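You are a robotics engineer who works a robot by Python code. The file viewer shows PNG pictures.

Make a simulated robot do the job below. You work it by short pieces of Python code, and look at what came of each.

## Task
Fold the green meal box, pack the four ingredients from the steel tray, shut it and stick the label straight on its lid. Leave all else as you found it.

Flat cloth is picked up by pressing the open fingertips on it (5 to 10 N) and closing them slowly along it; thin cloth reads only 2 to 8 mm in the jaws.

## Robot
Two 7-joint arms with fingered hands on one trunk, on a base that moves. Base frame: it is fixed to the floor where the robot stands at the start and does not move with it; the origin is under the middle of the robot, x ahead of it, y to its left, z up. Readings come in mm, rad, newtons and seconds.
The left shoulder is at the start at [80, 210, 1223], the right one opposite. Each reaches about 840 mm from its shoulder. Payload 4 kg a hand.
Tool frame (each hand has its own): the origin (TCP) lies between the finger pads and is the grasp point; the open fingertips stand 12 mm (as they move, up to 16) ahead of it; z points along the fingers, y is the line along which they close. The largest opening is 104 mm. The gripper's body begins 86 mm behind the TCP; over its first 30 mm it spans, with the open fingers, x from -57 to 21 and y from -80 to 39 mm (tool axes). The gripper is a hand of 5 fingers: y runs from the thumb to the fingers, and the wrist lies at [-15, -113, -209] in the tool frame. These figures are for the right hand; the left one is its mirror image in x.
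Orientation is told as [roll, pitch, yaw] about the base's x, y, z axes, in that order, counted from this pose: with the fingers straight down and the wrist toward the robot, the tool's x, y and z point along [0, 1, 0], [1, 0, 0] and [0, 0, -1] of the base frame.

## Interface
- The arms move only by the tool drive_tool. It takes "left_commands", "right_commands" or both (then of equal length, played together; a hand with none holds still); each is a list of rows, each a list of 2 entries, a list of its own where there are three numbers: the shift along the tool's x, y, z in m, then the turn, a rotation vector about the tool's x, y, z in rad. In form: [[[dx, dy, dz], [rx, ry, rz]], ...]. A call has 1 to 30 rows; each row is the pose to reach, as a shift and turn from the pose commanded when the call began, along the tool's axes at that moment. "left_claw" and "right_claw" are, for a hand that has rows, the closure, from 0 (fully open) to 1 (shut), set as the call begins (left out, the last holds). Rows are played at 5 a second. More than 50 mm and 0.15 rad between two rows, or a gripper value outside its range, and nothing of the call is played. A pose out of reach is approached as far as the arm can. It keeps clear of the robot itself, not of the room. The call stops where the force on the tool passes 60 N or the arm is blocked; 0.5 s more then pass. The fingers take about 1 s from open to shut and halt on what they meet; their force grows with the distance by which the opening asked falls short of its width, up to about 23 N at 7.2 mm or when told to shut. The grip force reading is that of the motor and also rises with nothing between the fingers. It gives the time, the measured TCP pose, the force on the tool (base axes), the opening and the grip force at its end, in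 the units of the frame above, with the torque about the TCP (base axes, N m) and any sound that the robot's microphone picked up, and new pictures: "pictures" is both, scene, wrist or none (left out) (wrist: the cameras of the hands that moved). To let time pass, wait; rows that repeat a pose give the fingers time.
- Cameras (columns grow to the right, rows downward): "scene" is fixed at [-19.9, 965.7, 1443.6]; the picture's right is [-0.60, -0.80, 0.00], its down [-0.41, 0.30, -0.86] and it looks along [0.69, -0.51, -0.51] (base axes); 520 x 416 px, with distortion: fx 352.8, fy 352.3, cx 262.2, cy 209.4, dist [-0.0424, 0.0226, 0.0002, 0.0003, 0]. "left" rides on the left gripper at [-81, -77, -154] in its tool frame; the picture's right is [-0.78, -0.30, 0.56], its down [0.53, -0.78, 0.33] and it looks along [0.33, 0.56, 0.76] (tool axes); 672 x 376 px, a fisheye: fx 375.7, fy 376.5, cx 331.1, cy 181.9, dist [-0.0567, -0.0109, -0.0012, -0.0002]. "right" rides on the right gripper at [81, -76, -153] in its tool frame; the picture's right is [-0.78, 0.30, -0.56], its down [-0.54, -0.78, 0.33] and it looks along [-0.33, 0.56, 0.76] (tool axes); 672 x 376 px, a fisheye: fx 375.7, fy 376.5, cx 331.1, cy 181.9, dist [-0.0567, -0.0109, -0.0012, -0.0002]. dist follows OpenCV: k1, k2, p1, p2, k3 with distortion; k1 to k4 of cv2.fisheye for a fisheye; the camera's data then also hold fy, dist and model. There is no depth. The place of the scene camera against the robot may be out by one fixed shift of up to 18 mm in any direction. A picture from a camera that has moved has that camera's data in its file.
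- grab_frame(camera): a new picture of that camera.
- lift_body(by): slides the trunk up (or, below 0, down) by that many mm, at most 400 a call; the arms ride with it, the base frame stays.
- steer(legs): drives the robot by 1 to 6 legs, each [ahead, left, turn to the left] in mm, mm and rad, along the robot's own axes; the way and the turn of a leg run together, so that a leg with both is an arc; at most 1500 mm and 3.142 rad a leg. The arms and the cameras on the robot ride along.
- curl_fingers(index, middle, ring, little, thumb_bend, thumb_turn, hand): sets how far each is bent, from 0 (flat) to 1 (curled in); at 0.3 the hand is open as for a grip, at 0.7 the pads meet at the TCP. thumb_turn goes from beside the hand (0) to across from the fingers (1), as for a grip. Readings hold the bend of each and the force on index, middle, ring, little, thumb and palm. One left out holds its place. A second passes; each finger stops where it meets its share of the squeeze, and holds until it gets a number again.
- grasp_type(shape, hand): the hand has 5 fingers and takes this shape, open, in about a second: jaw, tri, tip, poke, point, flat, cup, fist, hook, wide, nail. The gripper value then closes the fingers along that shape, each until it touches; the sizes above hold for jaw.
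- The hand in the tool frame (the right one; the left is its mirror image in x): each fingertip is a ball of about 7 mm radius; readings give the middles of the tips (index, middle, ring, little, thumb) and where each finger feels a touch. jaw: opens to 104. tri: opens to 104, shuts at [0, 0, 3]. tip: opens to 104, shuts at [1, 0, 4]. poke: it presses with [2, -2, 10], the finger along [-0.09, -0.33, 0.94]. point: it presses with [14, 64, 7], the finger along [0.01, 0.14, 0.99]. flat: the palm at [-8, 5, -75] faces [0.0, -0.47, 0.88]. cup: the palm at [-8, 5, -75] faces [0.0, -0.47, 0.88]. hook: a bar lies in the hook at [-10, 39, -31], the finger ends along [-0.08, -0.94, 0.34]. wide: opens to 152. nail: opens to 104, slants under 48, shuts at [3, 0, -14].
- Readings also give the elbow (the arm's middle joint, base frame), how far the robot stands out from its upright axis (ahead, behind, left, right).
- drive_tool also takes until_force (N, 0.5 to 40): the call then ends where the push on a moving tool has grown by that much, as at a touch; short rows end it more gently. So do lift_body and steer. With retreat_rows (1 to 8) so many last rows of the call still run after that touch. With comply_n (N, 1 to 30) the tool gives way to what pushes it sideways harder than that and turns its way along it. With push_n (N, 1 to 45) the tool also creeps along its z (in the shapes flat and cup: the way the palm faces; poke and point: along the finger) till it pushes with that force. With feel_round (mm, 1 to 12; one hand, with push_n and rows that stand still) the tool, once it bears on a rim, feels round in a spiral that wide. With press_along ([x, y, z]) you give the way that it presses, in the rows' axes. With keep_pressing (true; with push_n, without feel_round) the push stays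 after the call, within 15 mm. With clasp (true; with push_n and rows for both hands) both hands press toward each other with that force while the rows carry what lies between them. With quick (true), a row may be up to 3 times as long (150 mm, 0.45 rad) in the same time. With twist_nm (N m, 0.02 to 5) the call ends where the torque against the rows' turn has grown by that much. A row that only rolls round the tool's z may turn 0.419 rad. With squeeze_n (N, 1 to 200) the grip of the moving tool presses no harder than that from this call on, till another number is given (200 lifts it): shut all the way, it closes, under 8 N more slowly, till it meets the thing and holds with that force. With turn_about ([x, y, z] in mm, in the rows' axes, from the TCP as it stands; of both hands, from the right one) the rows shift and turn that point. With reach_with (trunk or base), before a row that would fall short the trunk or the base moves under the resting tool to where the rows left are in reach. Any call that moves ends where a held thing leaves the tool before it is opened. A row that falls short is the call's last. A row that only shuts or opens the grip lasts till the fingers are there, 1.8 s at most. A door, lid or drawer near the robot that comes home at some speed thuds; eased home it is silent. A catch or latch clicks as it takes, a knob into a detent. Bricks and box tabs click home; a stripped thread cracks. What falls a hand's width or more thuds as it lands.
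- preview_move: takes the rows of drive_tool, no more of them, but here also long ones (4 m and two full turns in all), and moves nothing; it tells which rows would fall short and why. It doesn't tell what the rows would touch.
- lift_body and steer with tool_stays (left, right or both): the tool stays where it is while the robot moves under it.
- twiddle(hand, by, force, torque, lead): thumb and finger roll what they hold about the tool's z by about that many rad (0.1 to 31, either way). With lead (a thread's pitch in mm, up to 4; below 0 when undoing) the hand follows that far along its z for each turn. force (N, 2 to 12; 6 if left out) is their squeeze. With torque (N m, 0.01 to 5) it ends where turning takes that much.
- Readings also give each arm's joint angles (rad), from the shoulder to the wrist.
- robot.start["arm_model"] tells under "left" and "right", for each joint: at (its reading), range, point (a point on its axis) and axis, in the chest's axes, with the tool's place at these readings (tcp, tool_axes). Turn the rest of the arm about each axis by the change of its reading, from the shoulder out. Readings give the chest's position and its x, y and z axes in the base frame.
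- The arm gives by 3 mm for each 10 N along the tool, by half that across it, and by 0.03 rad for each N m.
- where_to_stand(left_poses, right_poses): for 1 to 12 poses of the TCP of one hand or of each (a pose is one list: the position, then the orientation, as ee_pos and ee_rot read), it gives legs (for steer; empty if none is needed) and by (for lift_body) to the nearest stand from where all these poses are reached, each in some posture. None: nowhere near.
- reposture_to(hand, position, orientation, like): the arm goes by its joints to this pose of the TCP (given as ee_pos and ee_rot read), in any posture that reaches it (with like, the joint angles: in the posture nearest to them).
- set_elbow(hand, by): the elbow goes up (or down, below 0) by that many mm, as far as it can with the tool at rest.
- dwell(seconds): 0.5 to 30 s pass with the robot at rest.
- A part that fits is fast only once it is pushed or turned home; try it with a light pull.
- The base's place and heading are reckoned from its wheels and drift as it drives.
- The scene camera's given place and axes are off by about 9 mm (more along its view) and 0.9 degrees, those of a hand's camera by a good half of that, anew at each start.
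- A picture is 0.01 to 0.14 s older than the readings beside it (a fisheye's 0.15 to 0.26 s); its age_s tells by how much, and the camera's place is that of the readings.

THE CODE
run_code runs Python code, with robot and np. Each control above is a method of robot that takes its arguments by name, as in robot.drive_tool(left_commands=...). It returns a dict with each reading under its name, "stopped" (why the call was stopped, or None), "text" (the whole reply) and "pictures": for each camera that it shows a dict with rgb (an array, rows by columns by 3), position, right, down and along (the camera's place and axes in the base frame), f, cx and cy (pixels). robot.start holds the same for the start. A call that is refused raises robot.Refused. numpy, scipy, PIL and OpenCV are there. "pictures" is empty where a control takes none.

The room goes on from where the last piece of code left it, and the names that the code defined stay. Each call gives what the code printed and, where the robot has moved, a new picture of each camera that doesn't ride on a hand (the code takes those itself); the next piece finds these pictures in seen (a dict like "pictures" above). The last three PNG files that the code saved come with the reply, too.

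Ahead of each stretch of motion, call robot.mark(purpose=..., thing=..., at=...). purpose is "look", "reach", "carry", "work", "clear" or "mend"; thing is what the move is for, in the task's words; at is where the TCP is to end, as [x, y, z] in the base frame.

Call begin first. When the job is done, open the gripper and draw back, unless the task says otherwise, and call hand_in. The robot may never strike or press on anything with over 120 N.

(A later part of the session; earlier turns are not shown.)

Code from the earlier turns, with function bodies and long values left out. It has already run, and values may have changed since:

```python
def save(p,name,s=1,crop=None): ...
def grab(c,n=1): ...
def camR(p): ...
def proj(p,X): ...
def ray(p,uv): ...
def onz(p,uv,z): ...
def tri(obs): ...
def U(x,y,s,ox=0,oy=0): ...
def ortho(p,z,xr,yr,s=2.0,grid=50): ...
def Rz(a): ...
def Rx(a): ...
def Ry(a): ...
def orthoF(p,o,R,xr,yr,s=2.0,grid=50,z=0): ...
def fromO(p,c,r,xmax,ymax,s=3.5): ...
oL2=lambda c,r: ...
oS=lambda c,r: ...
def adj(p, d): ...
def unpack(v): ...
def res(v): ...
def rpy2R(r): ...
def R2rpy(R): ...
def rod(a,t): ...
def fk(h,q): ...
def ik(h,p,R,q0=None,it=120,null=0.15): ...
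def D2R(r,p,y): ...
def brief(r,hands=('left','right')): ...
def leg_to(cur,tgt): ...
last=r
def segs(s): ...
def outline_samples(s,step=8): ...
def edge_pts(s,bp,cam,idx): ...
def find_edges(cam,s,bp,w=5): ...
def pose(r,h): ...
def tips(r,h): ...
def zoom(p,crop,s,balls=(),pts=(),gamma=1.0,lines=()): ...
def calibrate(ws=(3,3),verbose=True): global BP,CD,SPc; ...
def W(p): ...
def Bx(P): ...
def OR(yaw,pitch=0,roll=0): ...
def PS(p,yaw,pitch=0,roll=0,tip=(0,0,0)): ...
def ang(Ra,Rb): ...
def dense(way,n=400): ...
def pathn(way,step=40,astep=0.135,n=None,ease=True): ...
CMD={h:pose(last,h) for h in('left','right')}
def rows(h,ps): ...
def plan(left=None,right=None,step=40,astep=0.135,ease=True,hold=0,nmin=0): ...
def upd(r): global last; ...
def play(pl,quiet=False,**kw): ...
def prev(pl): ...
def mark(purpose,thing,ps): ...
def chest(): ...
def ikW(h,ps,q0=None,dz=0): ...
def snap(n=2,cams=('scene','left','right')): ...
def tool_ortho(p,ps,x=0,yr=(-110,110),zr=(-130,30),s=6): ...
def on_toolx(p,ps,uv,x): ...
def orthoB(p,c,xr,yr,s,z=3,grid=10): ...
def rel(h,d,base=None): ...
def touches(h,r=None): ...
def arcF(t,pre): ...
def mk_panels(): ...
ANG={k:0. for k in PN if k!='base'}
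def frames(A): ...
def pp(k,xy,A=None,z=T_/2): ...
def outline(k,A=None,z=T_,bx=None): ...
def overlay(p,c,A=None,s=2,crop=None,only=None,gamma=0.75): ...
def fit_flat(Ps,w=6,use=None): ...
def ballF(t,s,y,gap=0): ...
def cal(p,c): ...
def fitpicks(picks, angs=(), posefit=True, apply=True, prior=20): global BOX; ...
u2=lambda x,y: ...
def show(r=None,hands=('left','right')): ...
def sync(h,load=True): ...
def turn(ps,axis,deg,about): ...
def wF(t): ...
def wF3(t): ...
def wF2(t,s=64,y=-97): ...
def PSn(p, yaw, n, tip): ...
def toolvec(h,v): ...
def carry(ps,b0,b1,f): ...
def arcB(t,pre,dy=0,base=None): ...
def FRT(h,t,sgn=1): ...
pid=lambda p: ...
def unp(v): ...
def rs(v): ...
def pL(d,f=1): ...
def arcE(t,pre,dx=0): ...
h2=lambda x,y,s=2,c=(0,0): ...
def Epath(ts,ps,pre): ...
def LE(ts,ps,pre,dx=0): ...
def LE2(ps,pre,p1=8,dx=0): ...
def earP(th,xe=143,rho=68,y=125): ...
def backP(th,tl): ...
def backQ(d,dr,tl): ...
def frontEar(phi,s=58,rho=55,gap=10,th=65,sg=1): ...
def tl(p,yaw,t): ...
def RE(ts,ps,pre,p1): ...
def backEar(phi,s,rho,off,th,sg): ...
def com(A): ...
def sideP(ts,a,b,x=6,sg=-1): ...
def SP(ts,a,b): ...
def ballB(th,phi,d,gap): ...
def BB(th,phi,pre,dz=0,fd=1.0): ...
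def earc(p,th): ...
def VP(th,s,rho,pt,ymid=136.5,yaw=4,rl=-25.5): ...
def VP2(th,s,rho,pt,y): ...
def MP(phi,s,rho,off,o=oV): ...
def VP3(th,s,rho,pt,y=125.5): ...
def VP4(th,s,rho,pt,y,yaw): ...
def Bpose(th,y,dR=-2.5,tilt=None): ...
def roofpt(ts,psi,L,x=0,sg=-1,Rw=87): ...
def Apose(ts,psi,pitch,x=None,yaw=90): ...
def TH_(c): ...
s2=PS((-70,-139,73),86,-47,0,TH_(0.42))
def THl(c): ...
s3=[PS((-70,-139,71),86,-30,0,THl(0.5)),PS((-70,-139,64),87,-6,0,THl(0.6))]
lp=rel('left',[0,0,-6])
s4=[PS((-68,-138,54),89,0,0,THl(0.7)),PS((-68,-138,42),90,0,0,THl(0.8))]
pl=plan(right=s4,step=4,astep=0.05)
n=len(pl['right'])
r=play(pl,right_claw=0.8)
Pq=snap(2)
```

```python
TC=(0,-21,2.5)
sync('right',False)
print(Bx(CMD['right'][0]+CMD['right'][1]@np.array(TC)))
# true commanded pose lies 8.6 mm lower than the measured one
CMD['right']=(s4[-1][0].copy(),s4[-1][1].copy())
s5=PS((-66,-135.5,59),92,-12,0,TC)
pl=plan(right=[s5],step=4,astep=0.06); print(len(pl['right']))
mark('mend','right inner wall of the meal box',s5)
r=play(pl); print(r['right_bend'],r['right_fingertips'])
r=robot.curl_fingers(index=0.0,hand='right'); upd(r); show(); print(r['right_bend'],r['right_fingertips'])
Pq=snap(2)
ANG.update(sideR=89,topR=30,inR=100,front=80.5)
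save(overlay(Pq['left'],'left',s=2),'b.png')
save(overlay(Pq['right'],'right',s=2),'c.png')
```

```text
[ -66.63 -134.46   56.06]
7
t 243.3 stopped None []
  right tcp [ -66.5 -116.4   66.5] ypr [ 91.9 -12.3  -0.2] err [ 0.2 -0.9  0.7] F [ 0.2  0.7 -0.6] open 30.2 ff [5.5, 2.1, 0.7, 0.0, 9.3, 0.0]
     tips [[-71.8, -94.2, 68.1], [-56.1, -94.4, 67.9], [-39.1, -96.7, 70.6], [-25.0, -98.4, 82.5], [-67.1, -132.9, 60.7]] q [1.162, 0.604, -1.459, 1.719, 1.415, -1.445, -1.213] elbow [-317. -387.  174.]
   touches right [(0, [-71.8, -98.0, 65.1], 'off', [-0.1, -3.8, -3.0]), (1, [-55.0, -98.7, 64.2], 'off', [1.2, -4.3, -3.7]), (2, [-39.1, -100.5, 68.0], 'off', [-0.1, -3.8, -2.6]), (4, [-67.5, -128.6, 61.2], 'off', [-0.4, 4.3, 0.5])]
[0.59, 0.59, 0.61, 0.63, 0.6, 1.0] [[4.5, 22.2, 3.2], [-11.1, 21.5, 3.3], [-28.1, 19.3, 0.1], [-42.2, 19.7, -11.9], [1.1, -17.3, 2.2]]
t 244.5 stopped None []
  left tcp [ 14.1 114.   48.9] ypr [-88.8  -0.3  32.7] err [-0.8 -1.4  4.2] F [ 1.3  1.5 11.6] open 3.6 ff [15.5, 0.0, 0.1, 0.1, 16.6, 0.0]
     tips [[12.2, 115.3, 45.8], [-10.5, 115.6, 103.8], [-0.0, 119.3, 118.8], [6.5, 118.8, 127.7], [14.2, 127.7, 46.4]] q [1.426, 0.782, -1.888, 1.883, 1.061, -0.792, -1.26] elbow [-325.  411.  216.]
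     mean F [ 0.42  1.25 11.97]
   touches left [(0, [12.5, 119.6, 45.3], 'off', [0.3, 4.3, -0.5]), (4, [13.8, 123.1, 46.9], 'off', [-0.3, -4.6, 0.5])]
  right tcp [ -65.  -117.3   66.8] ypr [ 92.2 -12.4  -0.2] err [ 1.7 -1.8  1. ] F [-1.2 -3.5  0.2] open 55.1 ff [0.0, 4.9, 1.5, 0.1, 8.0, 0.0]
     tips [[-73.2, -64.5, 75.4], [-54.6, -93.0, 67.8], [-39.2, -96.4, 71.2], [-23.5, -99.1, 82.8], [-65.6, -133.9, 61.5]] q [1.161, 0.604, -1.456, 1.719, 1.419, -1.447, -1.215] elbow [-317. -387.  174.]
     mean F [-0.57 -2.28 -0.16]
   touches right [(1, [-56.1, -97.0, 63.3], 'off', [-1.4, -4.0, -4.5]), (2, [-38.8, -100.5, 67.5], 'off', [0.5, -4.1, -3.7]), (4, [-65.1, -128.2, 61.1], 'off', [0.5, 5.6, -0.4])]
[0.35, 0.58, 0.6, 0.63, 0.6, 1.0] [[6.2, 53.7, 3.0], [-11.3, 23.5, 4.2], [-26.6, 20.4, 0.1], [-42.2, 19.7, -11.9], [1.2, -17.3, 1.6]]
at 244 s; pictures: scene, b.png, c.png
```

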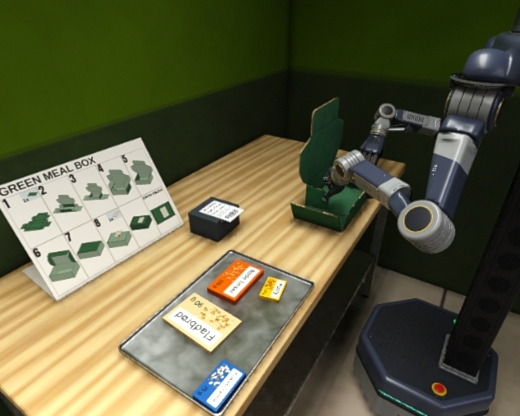

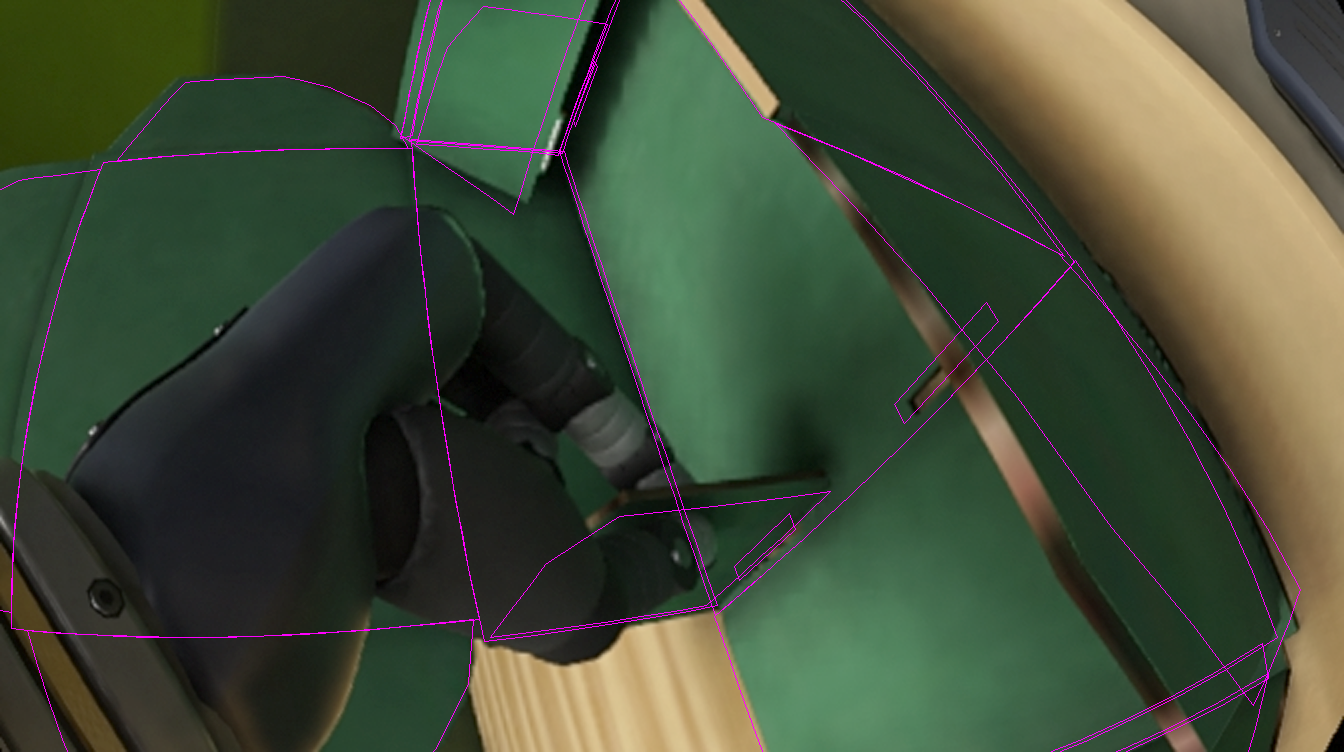

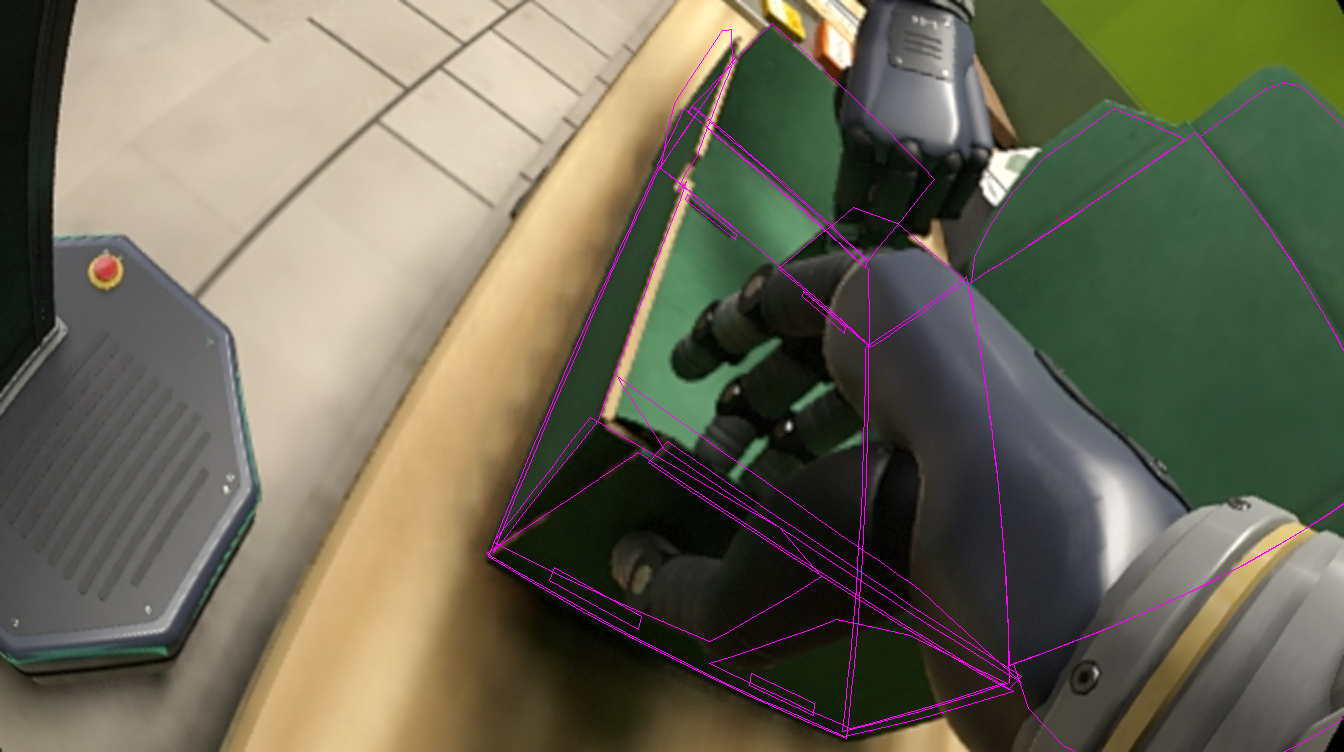

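```python
r=robot.curl_fingers(index=0.0,middle=0.50,ring=0.50,little=0.45,hand='right'); upd(r); show(last,('right',)); print(r['right_bend'],r['right_fingertips'])
Pq=snap(2)
save(overlay(Pq['left'],'left',s=2),'b.png')
save(overlay(Pq['right'],'right',s=2),'c.png')
```

```text
t 245.8 stopped None []
  right tcp [ -66.5 -116.3   67.2] ypr [ 92.2 -12.3  -0.1] err [ 0.2 -0.8  1.4] F [0.2 0.2 0.9] open 88.6 ff [0.1, 1.8, 0.0, 0.0, 2.4, 0.0]
     tips [[-80.8, -39.2, 95.4], [-55.6, -81.7, 69.7], [-40.4, -82.7, 74.5], [-27.9, -88.8, 85.1], [-66.5, -135.0, 59.8]] q [1.159, 0.606, -1.456, 1.721, 1.419, -1.445, -1.21] elbow [-315. -385.  177.]
     mean F [-0.36 -2.02  0.67]
   touches right [(1, [-56.1, -82.2, 63.6], 'off', [-0.5, -0.4, -6.0]), (4, [-65.8, -129.7, 59.9], 'off', [0.7, 5.3, 0.1])]
[0.13, 0.49, 0.51, 0.55, 0.6, 1.0] [[11.4, 81.9, -11.0], [-12.2, 33.9, 4.9], [-27.4, 33.4, -0.1], [-39.6, 29.3, -11.9], [0.7, -19.8, 3.3]]
at 246 s; pictures: scene, b.png, c.png
```

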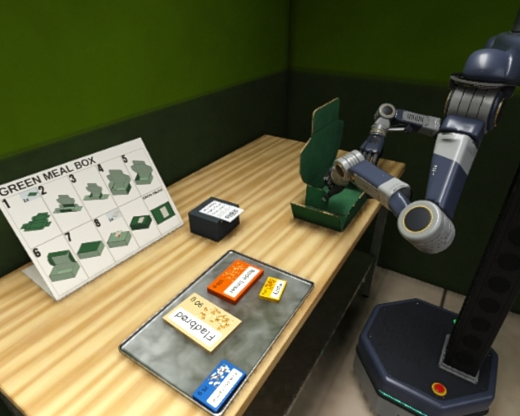

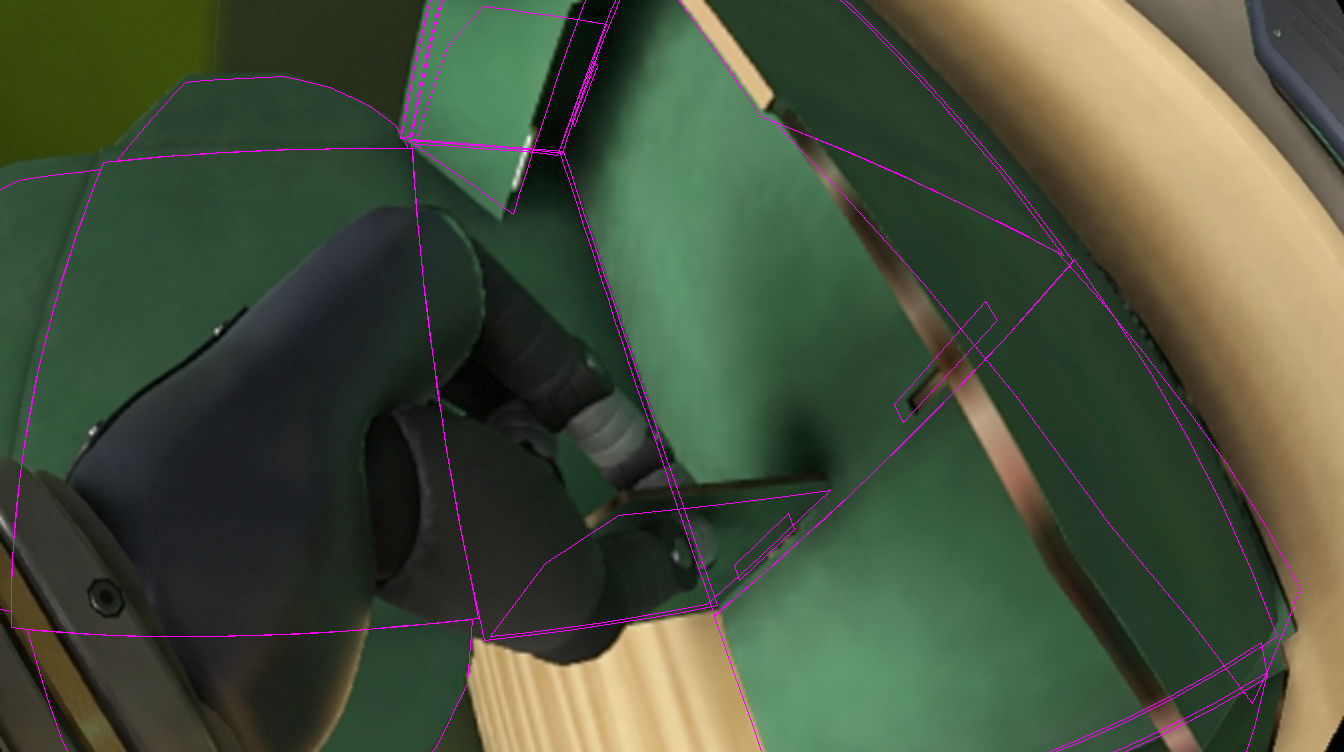

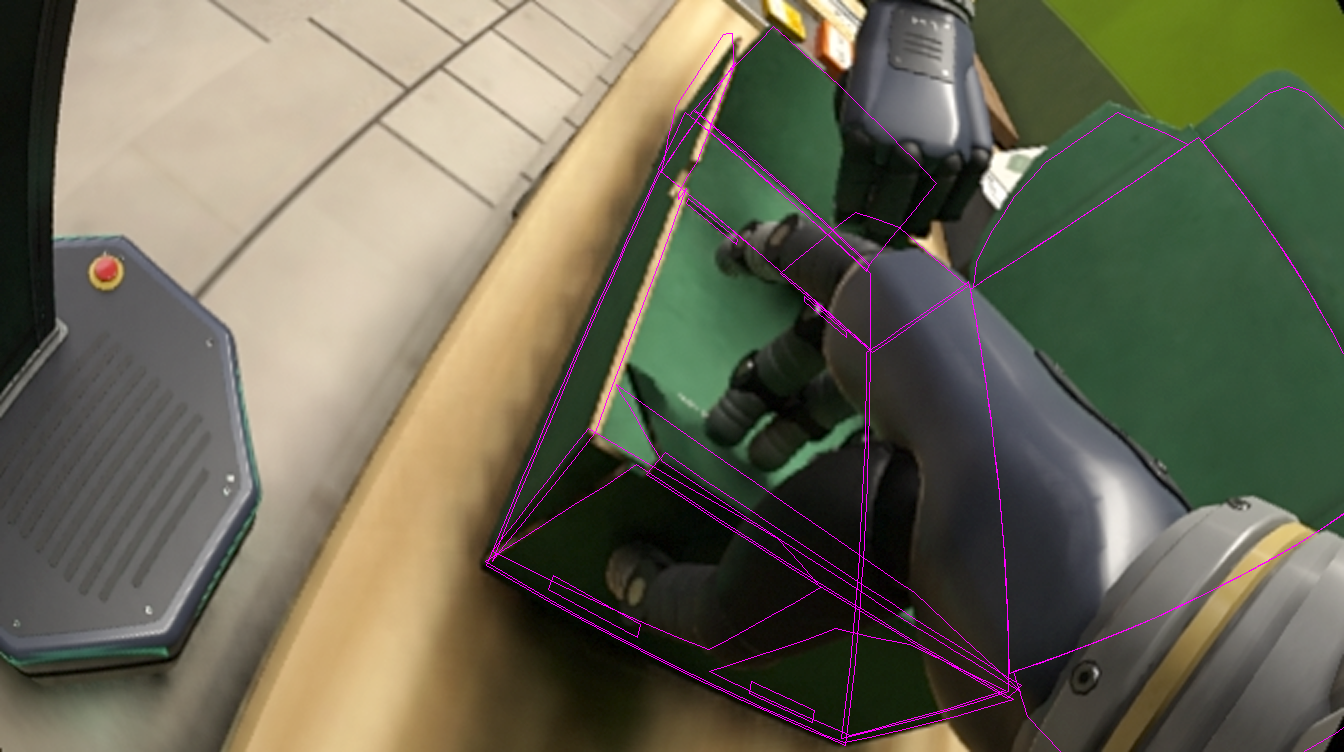

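```python
s6=PS((-66,-135.5,59),117,-12,0,TC)
pl=plan(right=[s6],step=6,astep=0.08); print(len(pl['right']))
mark('mend','front wall of the meal box',s6)
r=play(pl); print(r['right_bend'],r['right_fingertips'])
Pq=snap(2)
save(overlay(Pq['right'],'right',s=2),'c.png')
save(overlay(Pq['left'],'left',s=2),'b.png')
```

```text
7
t 248.3 stopped None []
  right tcp [ -75.9 -119.2   66.9] ypr [117.2 -12.2   0. ] err [-0.8 -1.5  1.1] F [-0.2  0.4  1.8] open 104.2 ff [0.0, 2.2, 0.1, 0.0, 1.6, 0.0]
     tips [[-127.0, -45.9, 110.1], [-80.8, -87.6, 69.3], [-66.4, -77.7, 74.1], [-52.6, -77.9, 84.7], [-68.0, -136.1, 59.5]] q [0.888, 0.771, -1.386, 1.522, 1.62, -1.623, -1.494] elbow [-249. -402.  209.]
   touches right [(1, [-85.3, -88.0, 61.1], 'off', [-4.4, -0.4, -8.1]), (4, [-68.2, -130.0, 59.5], 'off', [-0.2, 6.1, -0.0])]
[0.0, 0.52, 0.51, 0.55, 0.51, 1.0] [[12.0, 95.7, -23.5], [-10.0, 30.2, 4.1], [-27.4, 33.4, -0.1], [-39.6, 29.3, -11.9], [0.7, -19.8, 3.3]]
at 248 s; pictures: scene, c.png, b.png
```

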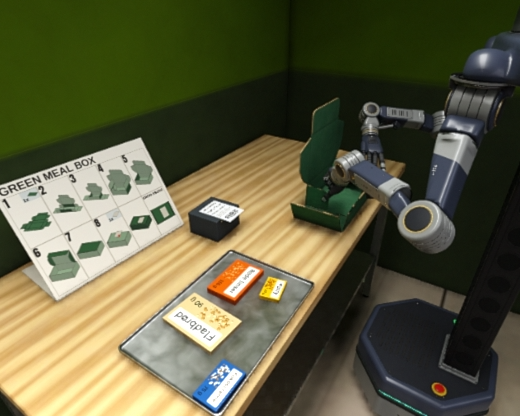

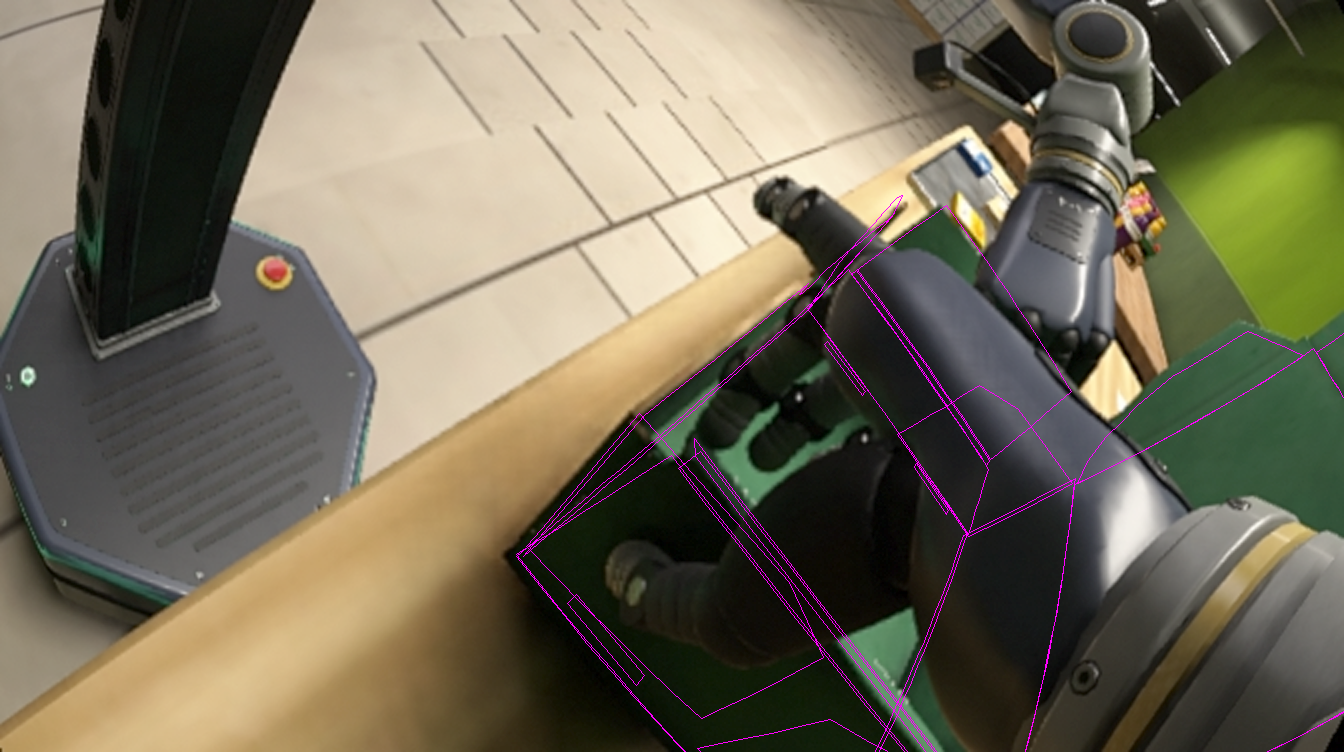

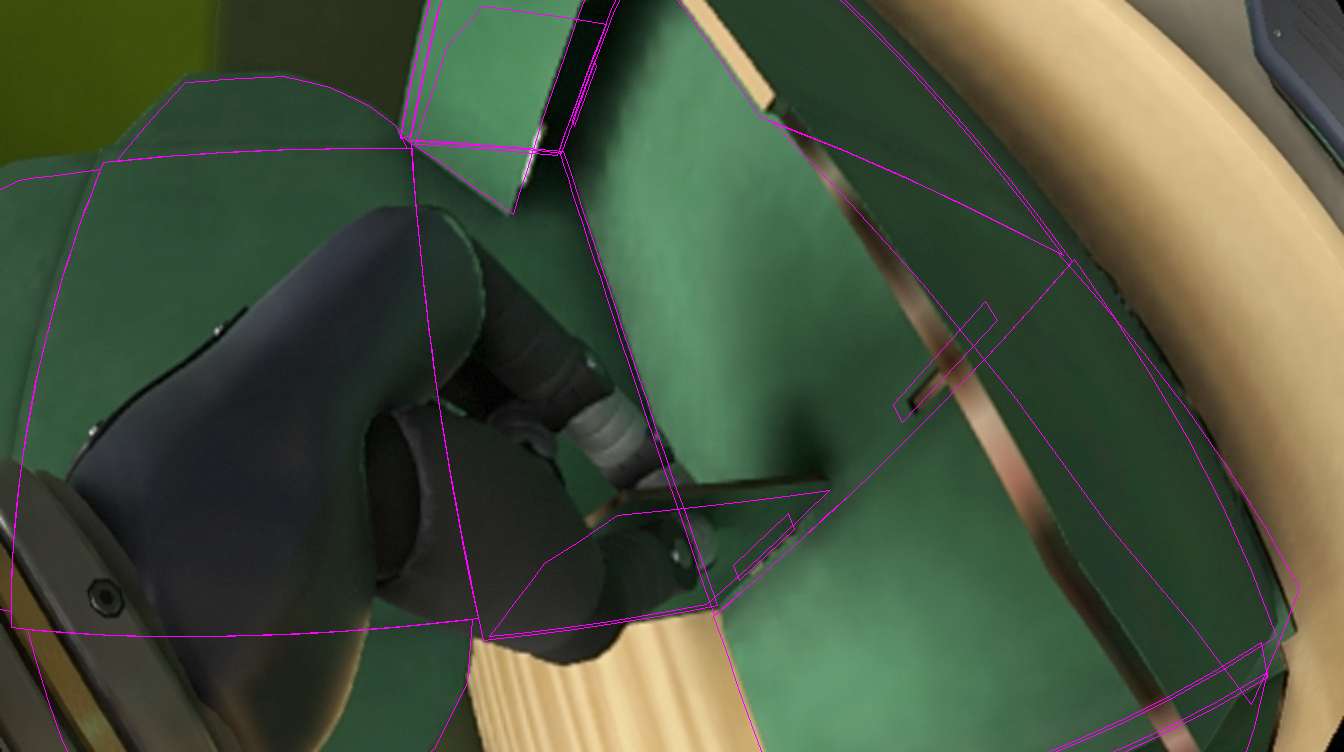

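```python
r=robot.curl_fingers(index=0.34,hand='right'); upd(r); show(last,('right',)); print(r['right_bend'],r['right_fingertips'])
Pq=snap(2)
save(overlay(Pq['right'],'right',s=2),'c.png')
save(overlay(Pq['left'],'left',s=2),'b.png')
```

```text
t 249.4 stopped None []
  right tcp [ -74.9 -118.1   67.4] ypr [117.1 -12.1  -0. ] err [ 0.2 -0.4  1.6] F [ 0.7 -0.6  0.7] open 87.4 ff [0.0, 2.0, 0.1, 0.0, 2.3, 0.0]
     tips [[-116.8, -51.9, 94.3], [-81.0, -85.2, 70.0], [-65.4, -76.5, 74.5], [-51.6, -76.7, 85.2], [-67.6, -133.9, 60.4]] q [0.888, 0.771, -1.386, 1.522, 1.618, -1.621, -1.494] elbow [-249. -402.  209.]
     mean F [ 0.21 -1.09  0.98]
   touches right [(1, [-83.2, -85.6, 61.7], 'off', [-2.2, -0.4, -8.2]), (4, [-67.1, -129.6, 60.5], 'off', [0.5, 4.3, 0.1])]
[0.13, 0.5, 0.51, 0.55, 0.61, 1.0] [[7.2, 81.9, -10.0], [-9.5, 31.9, 4.2], [-27.4, 33.4, -0.1], [-39.6, 29.3, -11.9], [0.7, -18.5, 3.2]]
at 249 s; pictures: scene, c.png, b.png
```

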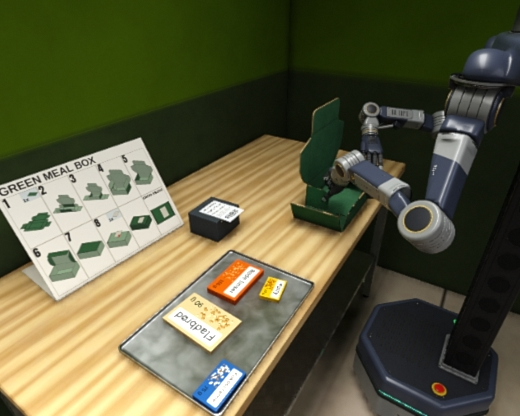

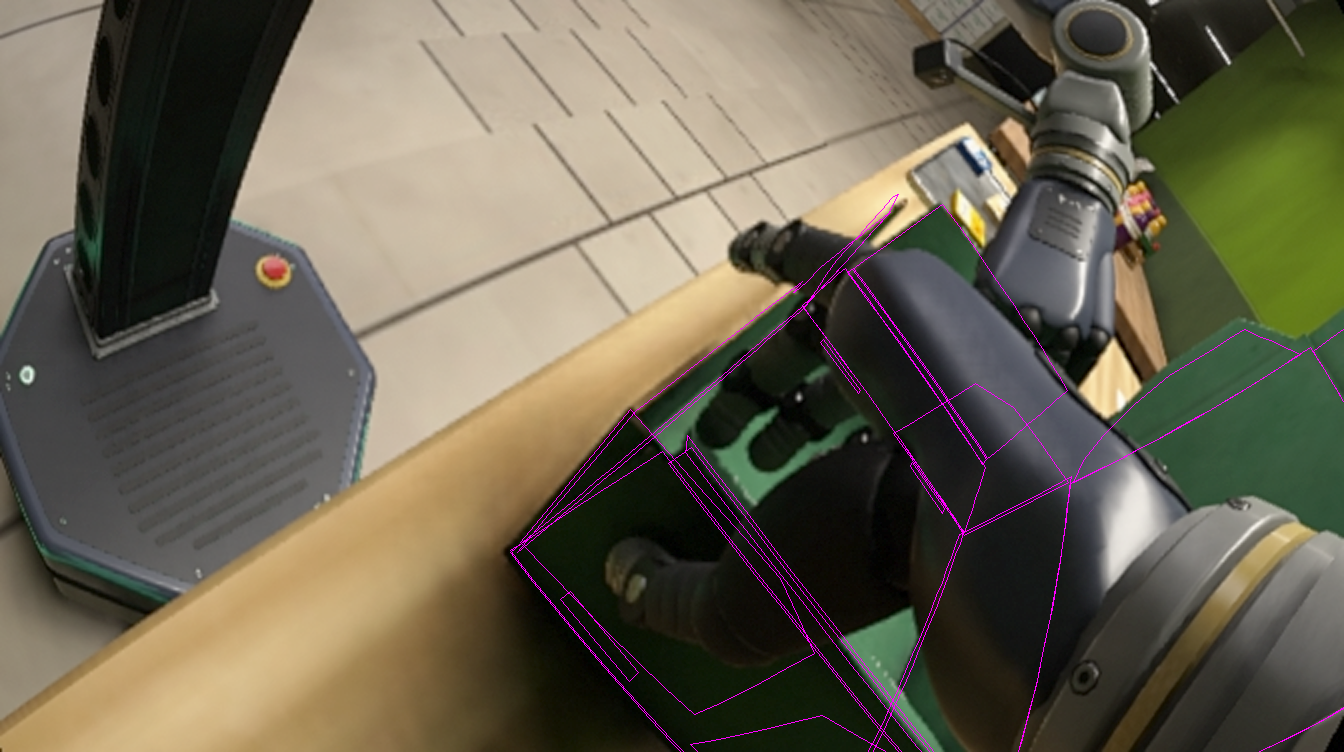

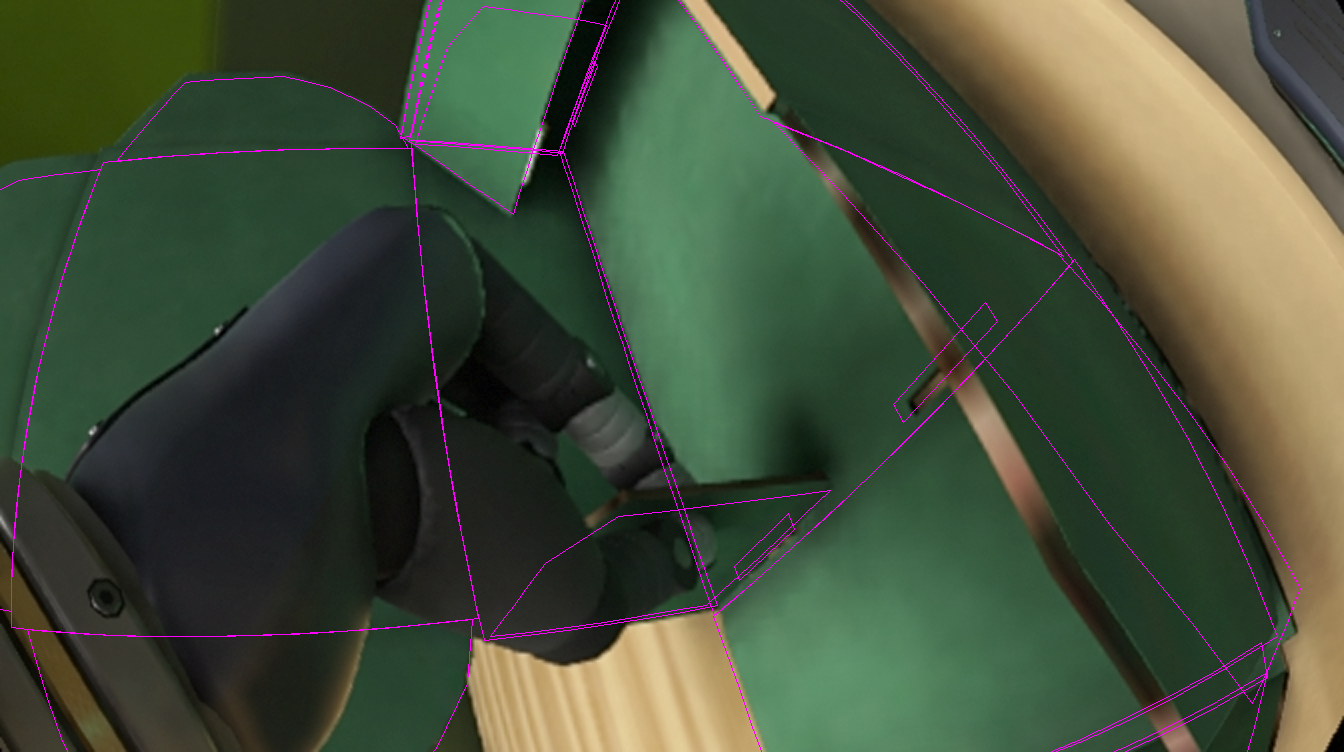

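```python
r=robot.dwell(seconds=1.2); upd(r); show(last,('right',)); print(r['right_bend'],r['right_fingertips'])
Pq=snap(2)
save(overlay(Pq['right'],'right',s=2),'c.png')
save(overlay(Pq['left'],'left',s=2),'b.png')
```

```text
t 250.6 stopped None []
  right tcp [ -75.  -117.9   67.3] ypr [117.1 -12.1  -0. ] err [ 0.1 -0.3  1.5] F [ 0.8 -0.5  1.7] open 85.6 ff [0.1, 2.1, 0.0, 0.0, 2.1, 0.0]
     tips [[-116.4, -52.8, 93.0], [-80.8, -85.0, 68.7], [-65.4, -76.4, 74.4], [-51.6, -76.6, 85.1], [-67.1, -134.8, 60.2]] q [0.888, 0.771, -1.386, 1.522, 1.618, -1.621, -1.494] elbow [-249. -402.  209.]
     mean F [ 0.67 -0.33  1.82]
   touches right [(1, [-83.6, -85.1, 61.5], 'off', [-2.8, -0.2, -7.2]), (4, [-67.1, -129.2, 60.4], 'off', [0.0, 5.6, 0.1])]
[0.14, 0.5, 0.51, 0.55, 0.61, 1.0] [[7.3, 80.5, -9.0], [-9.8, 31.6, 5.3], [-27.4, 33.4, -0.1], [-39.6, 29.3, -11.9], [0.7, -19.7, 3.0]]
at 251 s; pictures: scene, c.png, b.png
```

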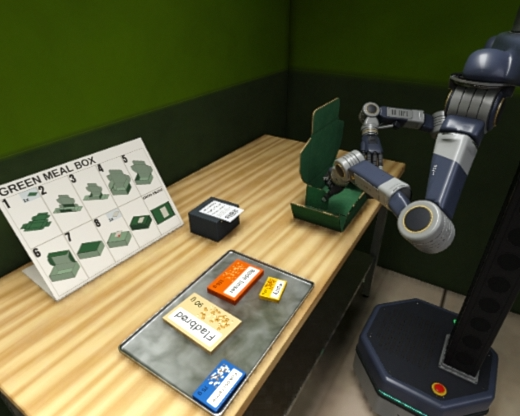

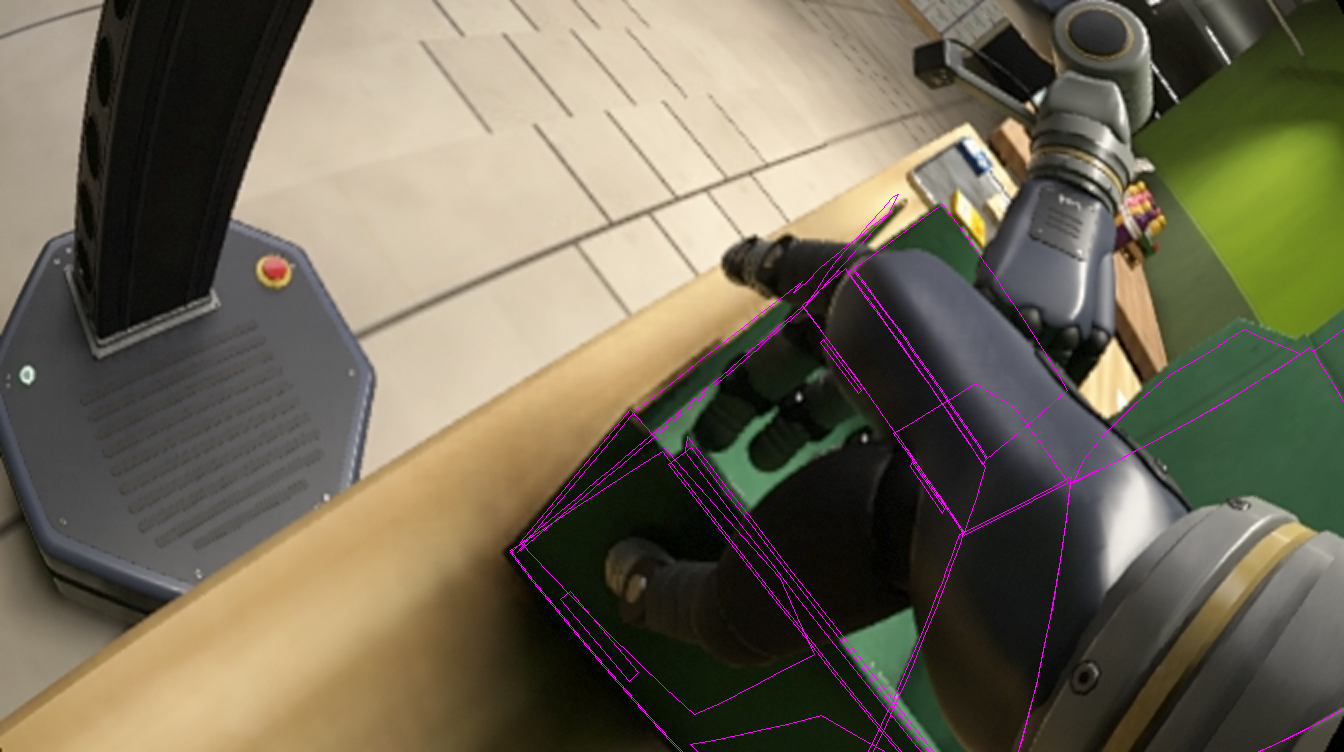

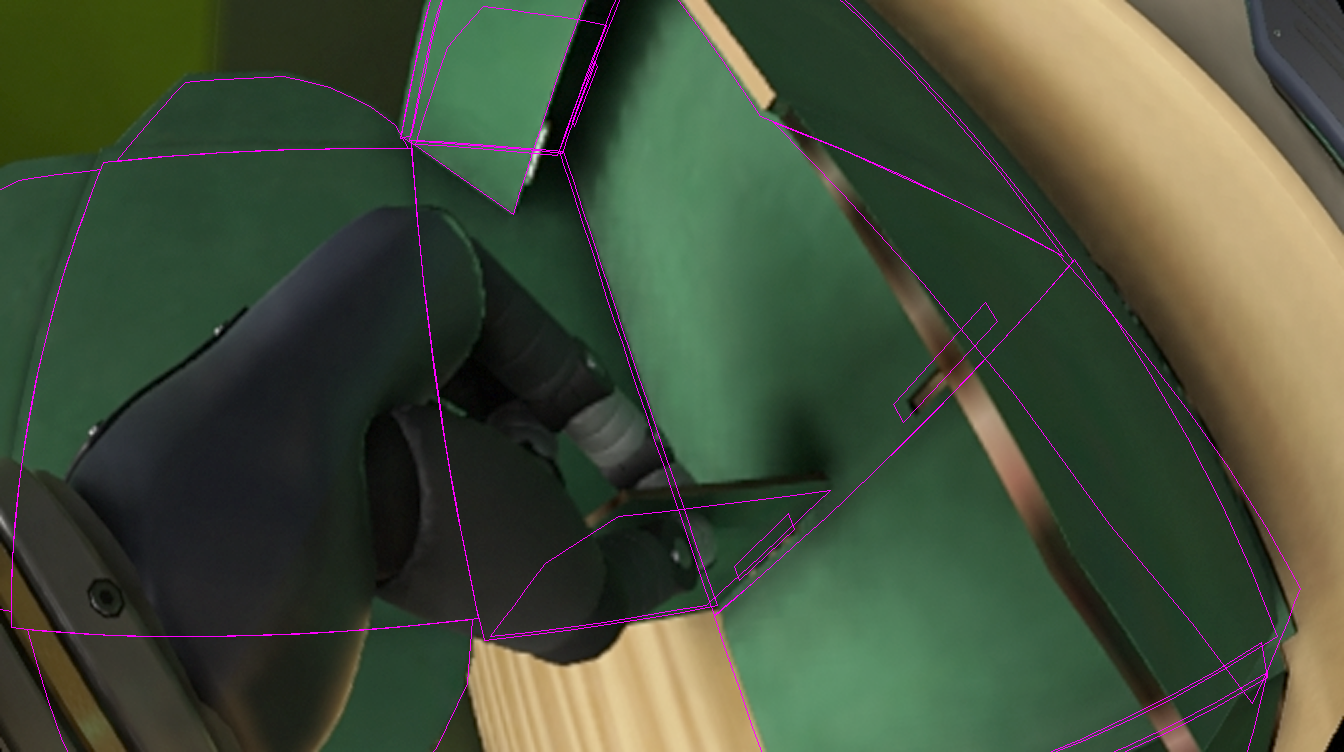

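```python
r=robot.curl_fingers(index=0.40,hand='right'); upd(r); show(last,('right',)); print(r['right_bend'],r['right_fingertips'],r['right_grasp_force'])
Pq=snap(2)
save(overlay(Pq['right'],'right',s=2),'c.png')
```

```text
t 251.9 stopped None []
  right tcp [ -75.2 -117.9   67.7] ypr [117.1 -12.2  -0.1] err [-0.1 -0.2  1.9] F [-0.6  0.   2.2] open 59.9 ff [1.1, 2.1, 0.0, 0.0, 2.2, 0.0]
     tips [[-105.3, -71.9, 75.4], [-82.1, -84.8, 70.4], [-65.6, -76.3, 74.9], [-51.8, -76.6, 85.6], [-67.3, -134.8, 60.6]] q [0.888, 0.771, -1.386, 1.522, 1.618, -1.621, -1.494] elbow [-249. -402.  209.]
     mean F [ 0.2  -0.93  1.56]
   touches right [(0, [-98.6, -75.5, 84.2], 'off', [6.6, -3.6, 8.8]), (1, [-84.4, -86.0, 61.9], 'off', [-2.3, -1.2, -8.5]), (4, [-67.8, -127.9, 60.7], 'off', [-0.5, 6.9, 0.1])]
[0.33, 0.51, 0.51, 0.55, 0.6, 1.0] [[5.9, 55.0, 4.0], [-8.9, 32.4, 4.3], [-27.4, 33.4, -0.1], [-39.6, 29.3, -11.9], [0.7, -19.7, 3.0]] 2.4
at 252 s; pictures: scene, c.png
```

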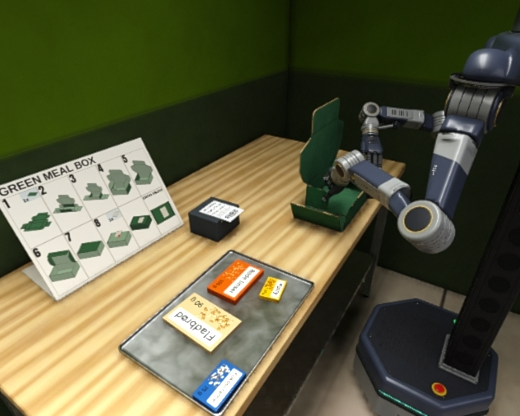

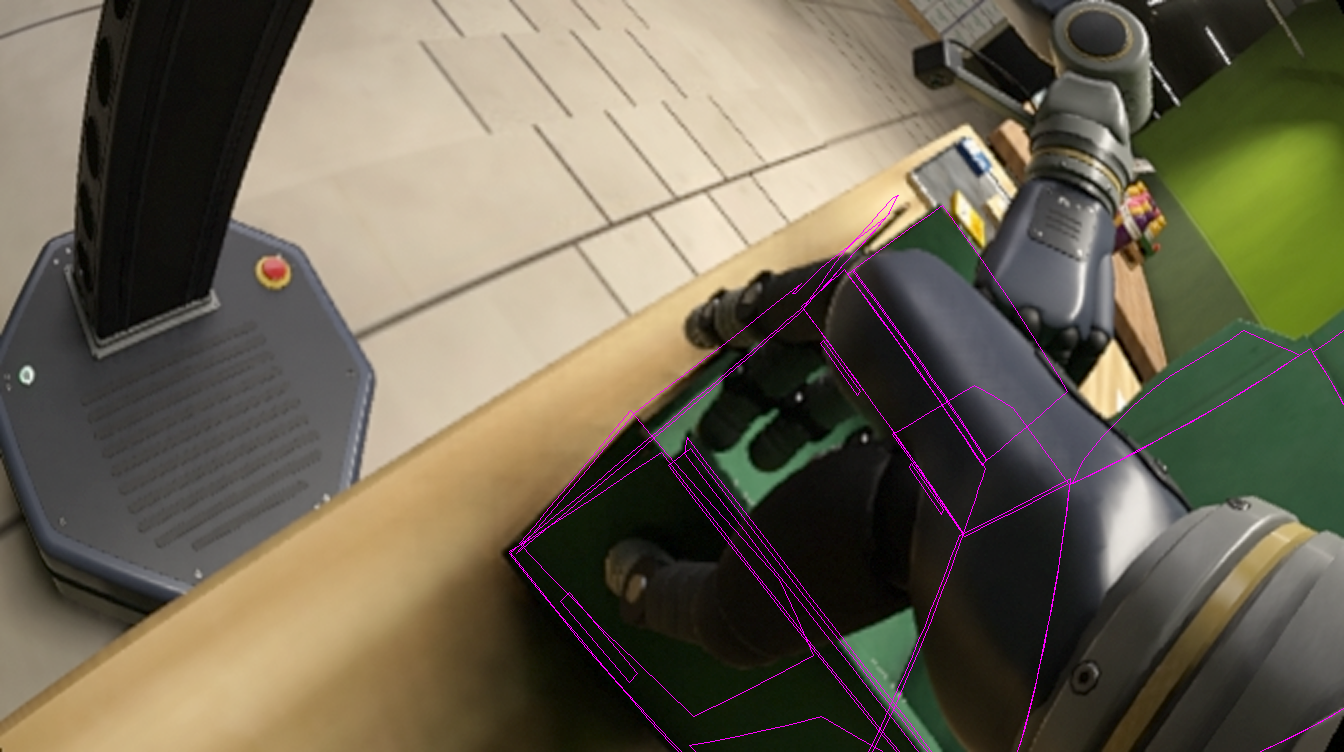

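```python
s7=[PS((-66,-135.5,59),109.5,-11,0,TC),PS((-66,-135.5,58),108.5,-3,0,TC)]
pl=plan(right=s7,step=3,astep=0.04); print(len(pl['right']))
mark('work','front wall of the meal box',s7[-1])
r=play(pl); print(r['right_bend'],r['right_fingertips']); show(last,('left',))
Pq=snap(2)
ANG.update(front=89,topR=40,inR=98)
save(overlay(Pq['right'],'right',s=2),'c.png')
save(overlay(Pq['left'],'left',s=2),'b.png')
```

```text
8
t 253.9 stopped None []
  right tcp [ -71.7 -117.6   63.9] ypr [109.1  -3.3  -0.3] err [ 0.9 -1.9  2.3] F [-2.9 -2.4  4.2] open 57.0 ff [1.8, 2.1, 0.0, 0.0, 2.4, 0.0]
     tips [[-95.5, -69.4, 63.0], [-72.5, -84.3, 61.0], [-56.7, -77.2, 66.1], [-43.6, -77.7, 77.7], [-66.9, -136.3, 60.2]] q [0.925, 0.759, -1.435, 1.662, 1.438, -1.532, -1.285] elbow [-258. -405.  203.]
   touches right [(0, [-89.1, -73.0, 81.3], 'off', [6.4, -3.6, 18.3]), (1, [-76.9, -85.8, 52.8], 'off', [-4.4, -1.5, -8.2]), (4, [-66.9, -129.4, 59.4], 'off', [-0.1, 6.9, -0.8])]
[0.35, 0.5, 0.51, 0.55, 0.6, 1.0] [[6.8, 53.2, 4.0], [-10.1, 31.6, 4.8], [-27.4, 33.4, -0.1], [-39.6, 29.3, -11.9], [1.6, -19.4, 2.6]]
t 253.9 stopped None []
  left tcp [ 13.9 114.2  48.7] ypr [-88.8  -0.3  32.7] err [-1.  -1.2  4. ] F [-0.2  1.7 11.9] open 3.6 ff [15.5, 0.0, 0.1, 0.0, 16.5, 0.1]
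     tips [[12.0, 115.5, 45.6], [-10.7, 115.8, 103.6], [-0.2, 119.5, 118.6], [6.3, 119.0, 127.5], [14.0, 127.8, 46.2]] q [1.426, 0.782, -1.888, 1.881, 1.061, -0.792, -1.262] elbow [-327.  412.  213.]
   touches left [(0, [12.6, 119.3, 44.9], 'off', [0.6, 3.8, -0.7]), (4, [14.4, 123.3, 45.8], 'off', [0.4, -4.5, -0.4])]
at 254 s; pictures: scene, c.png, b.png
```

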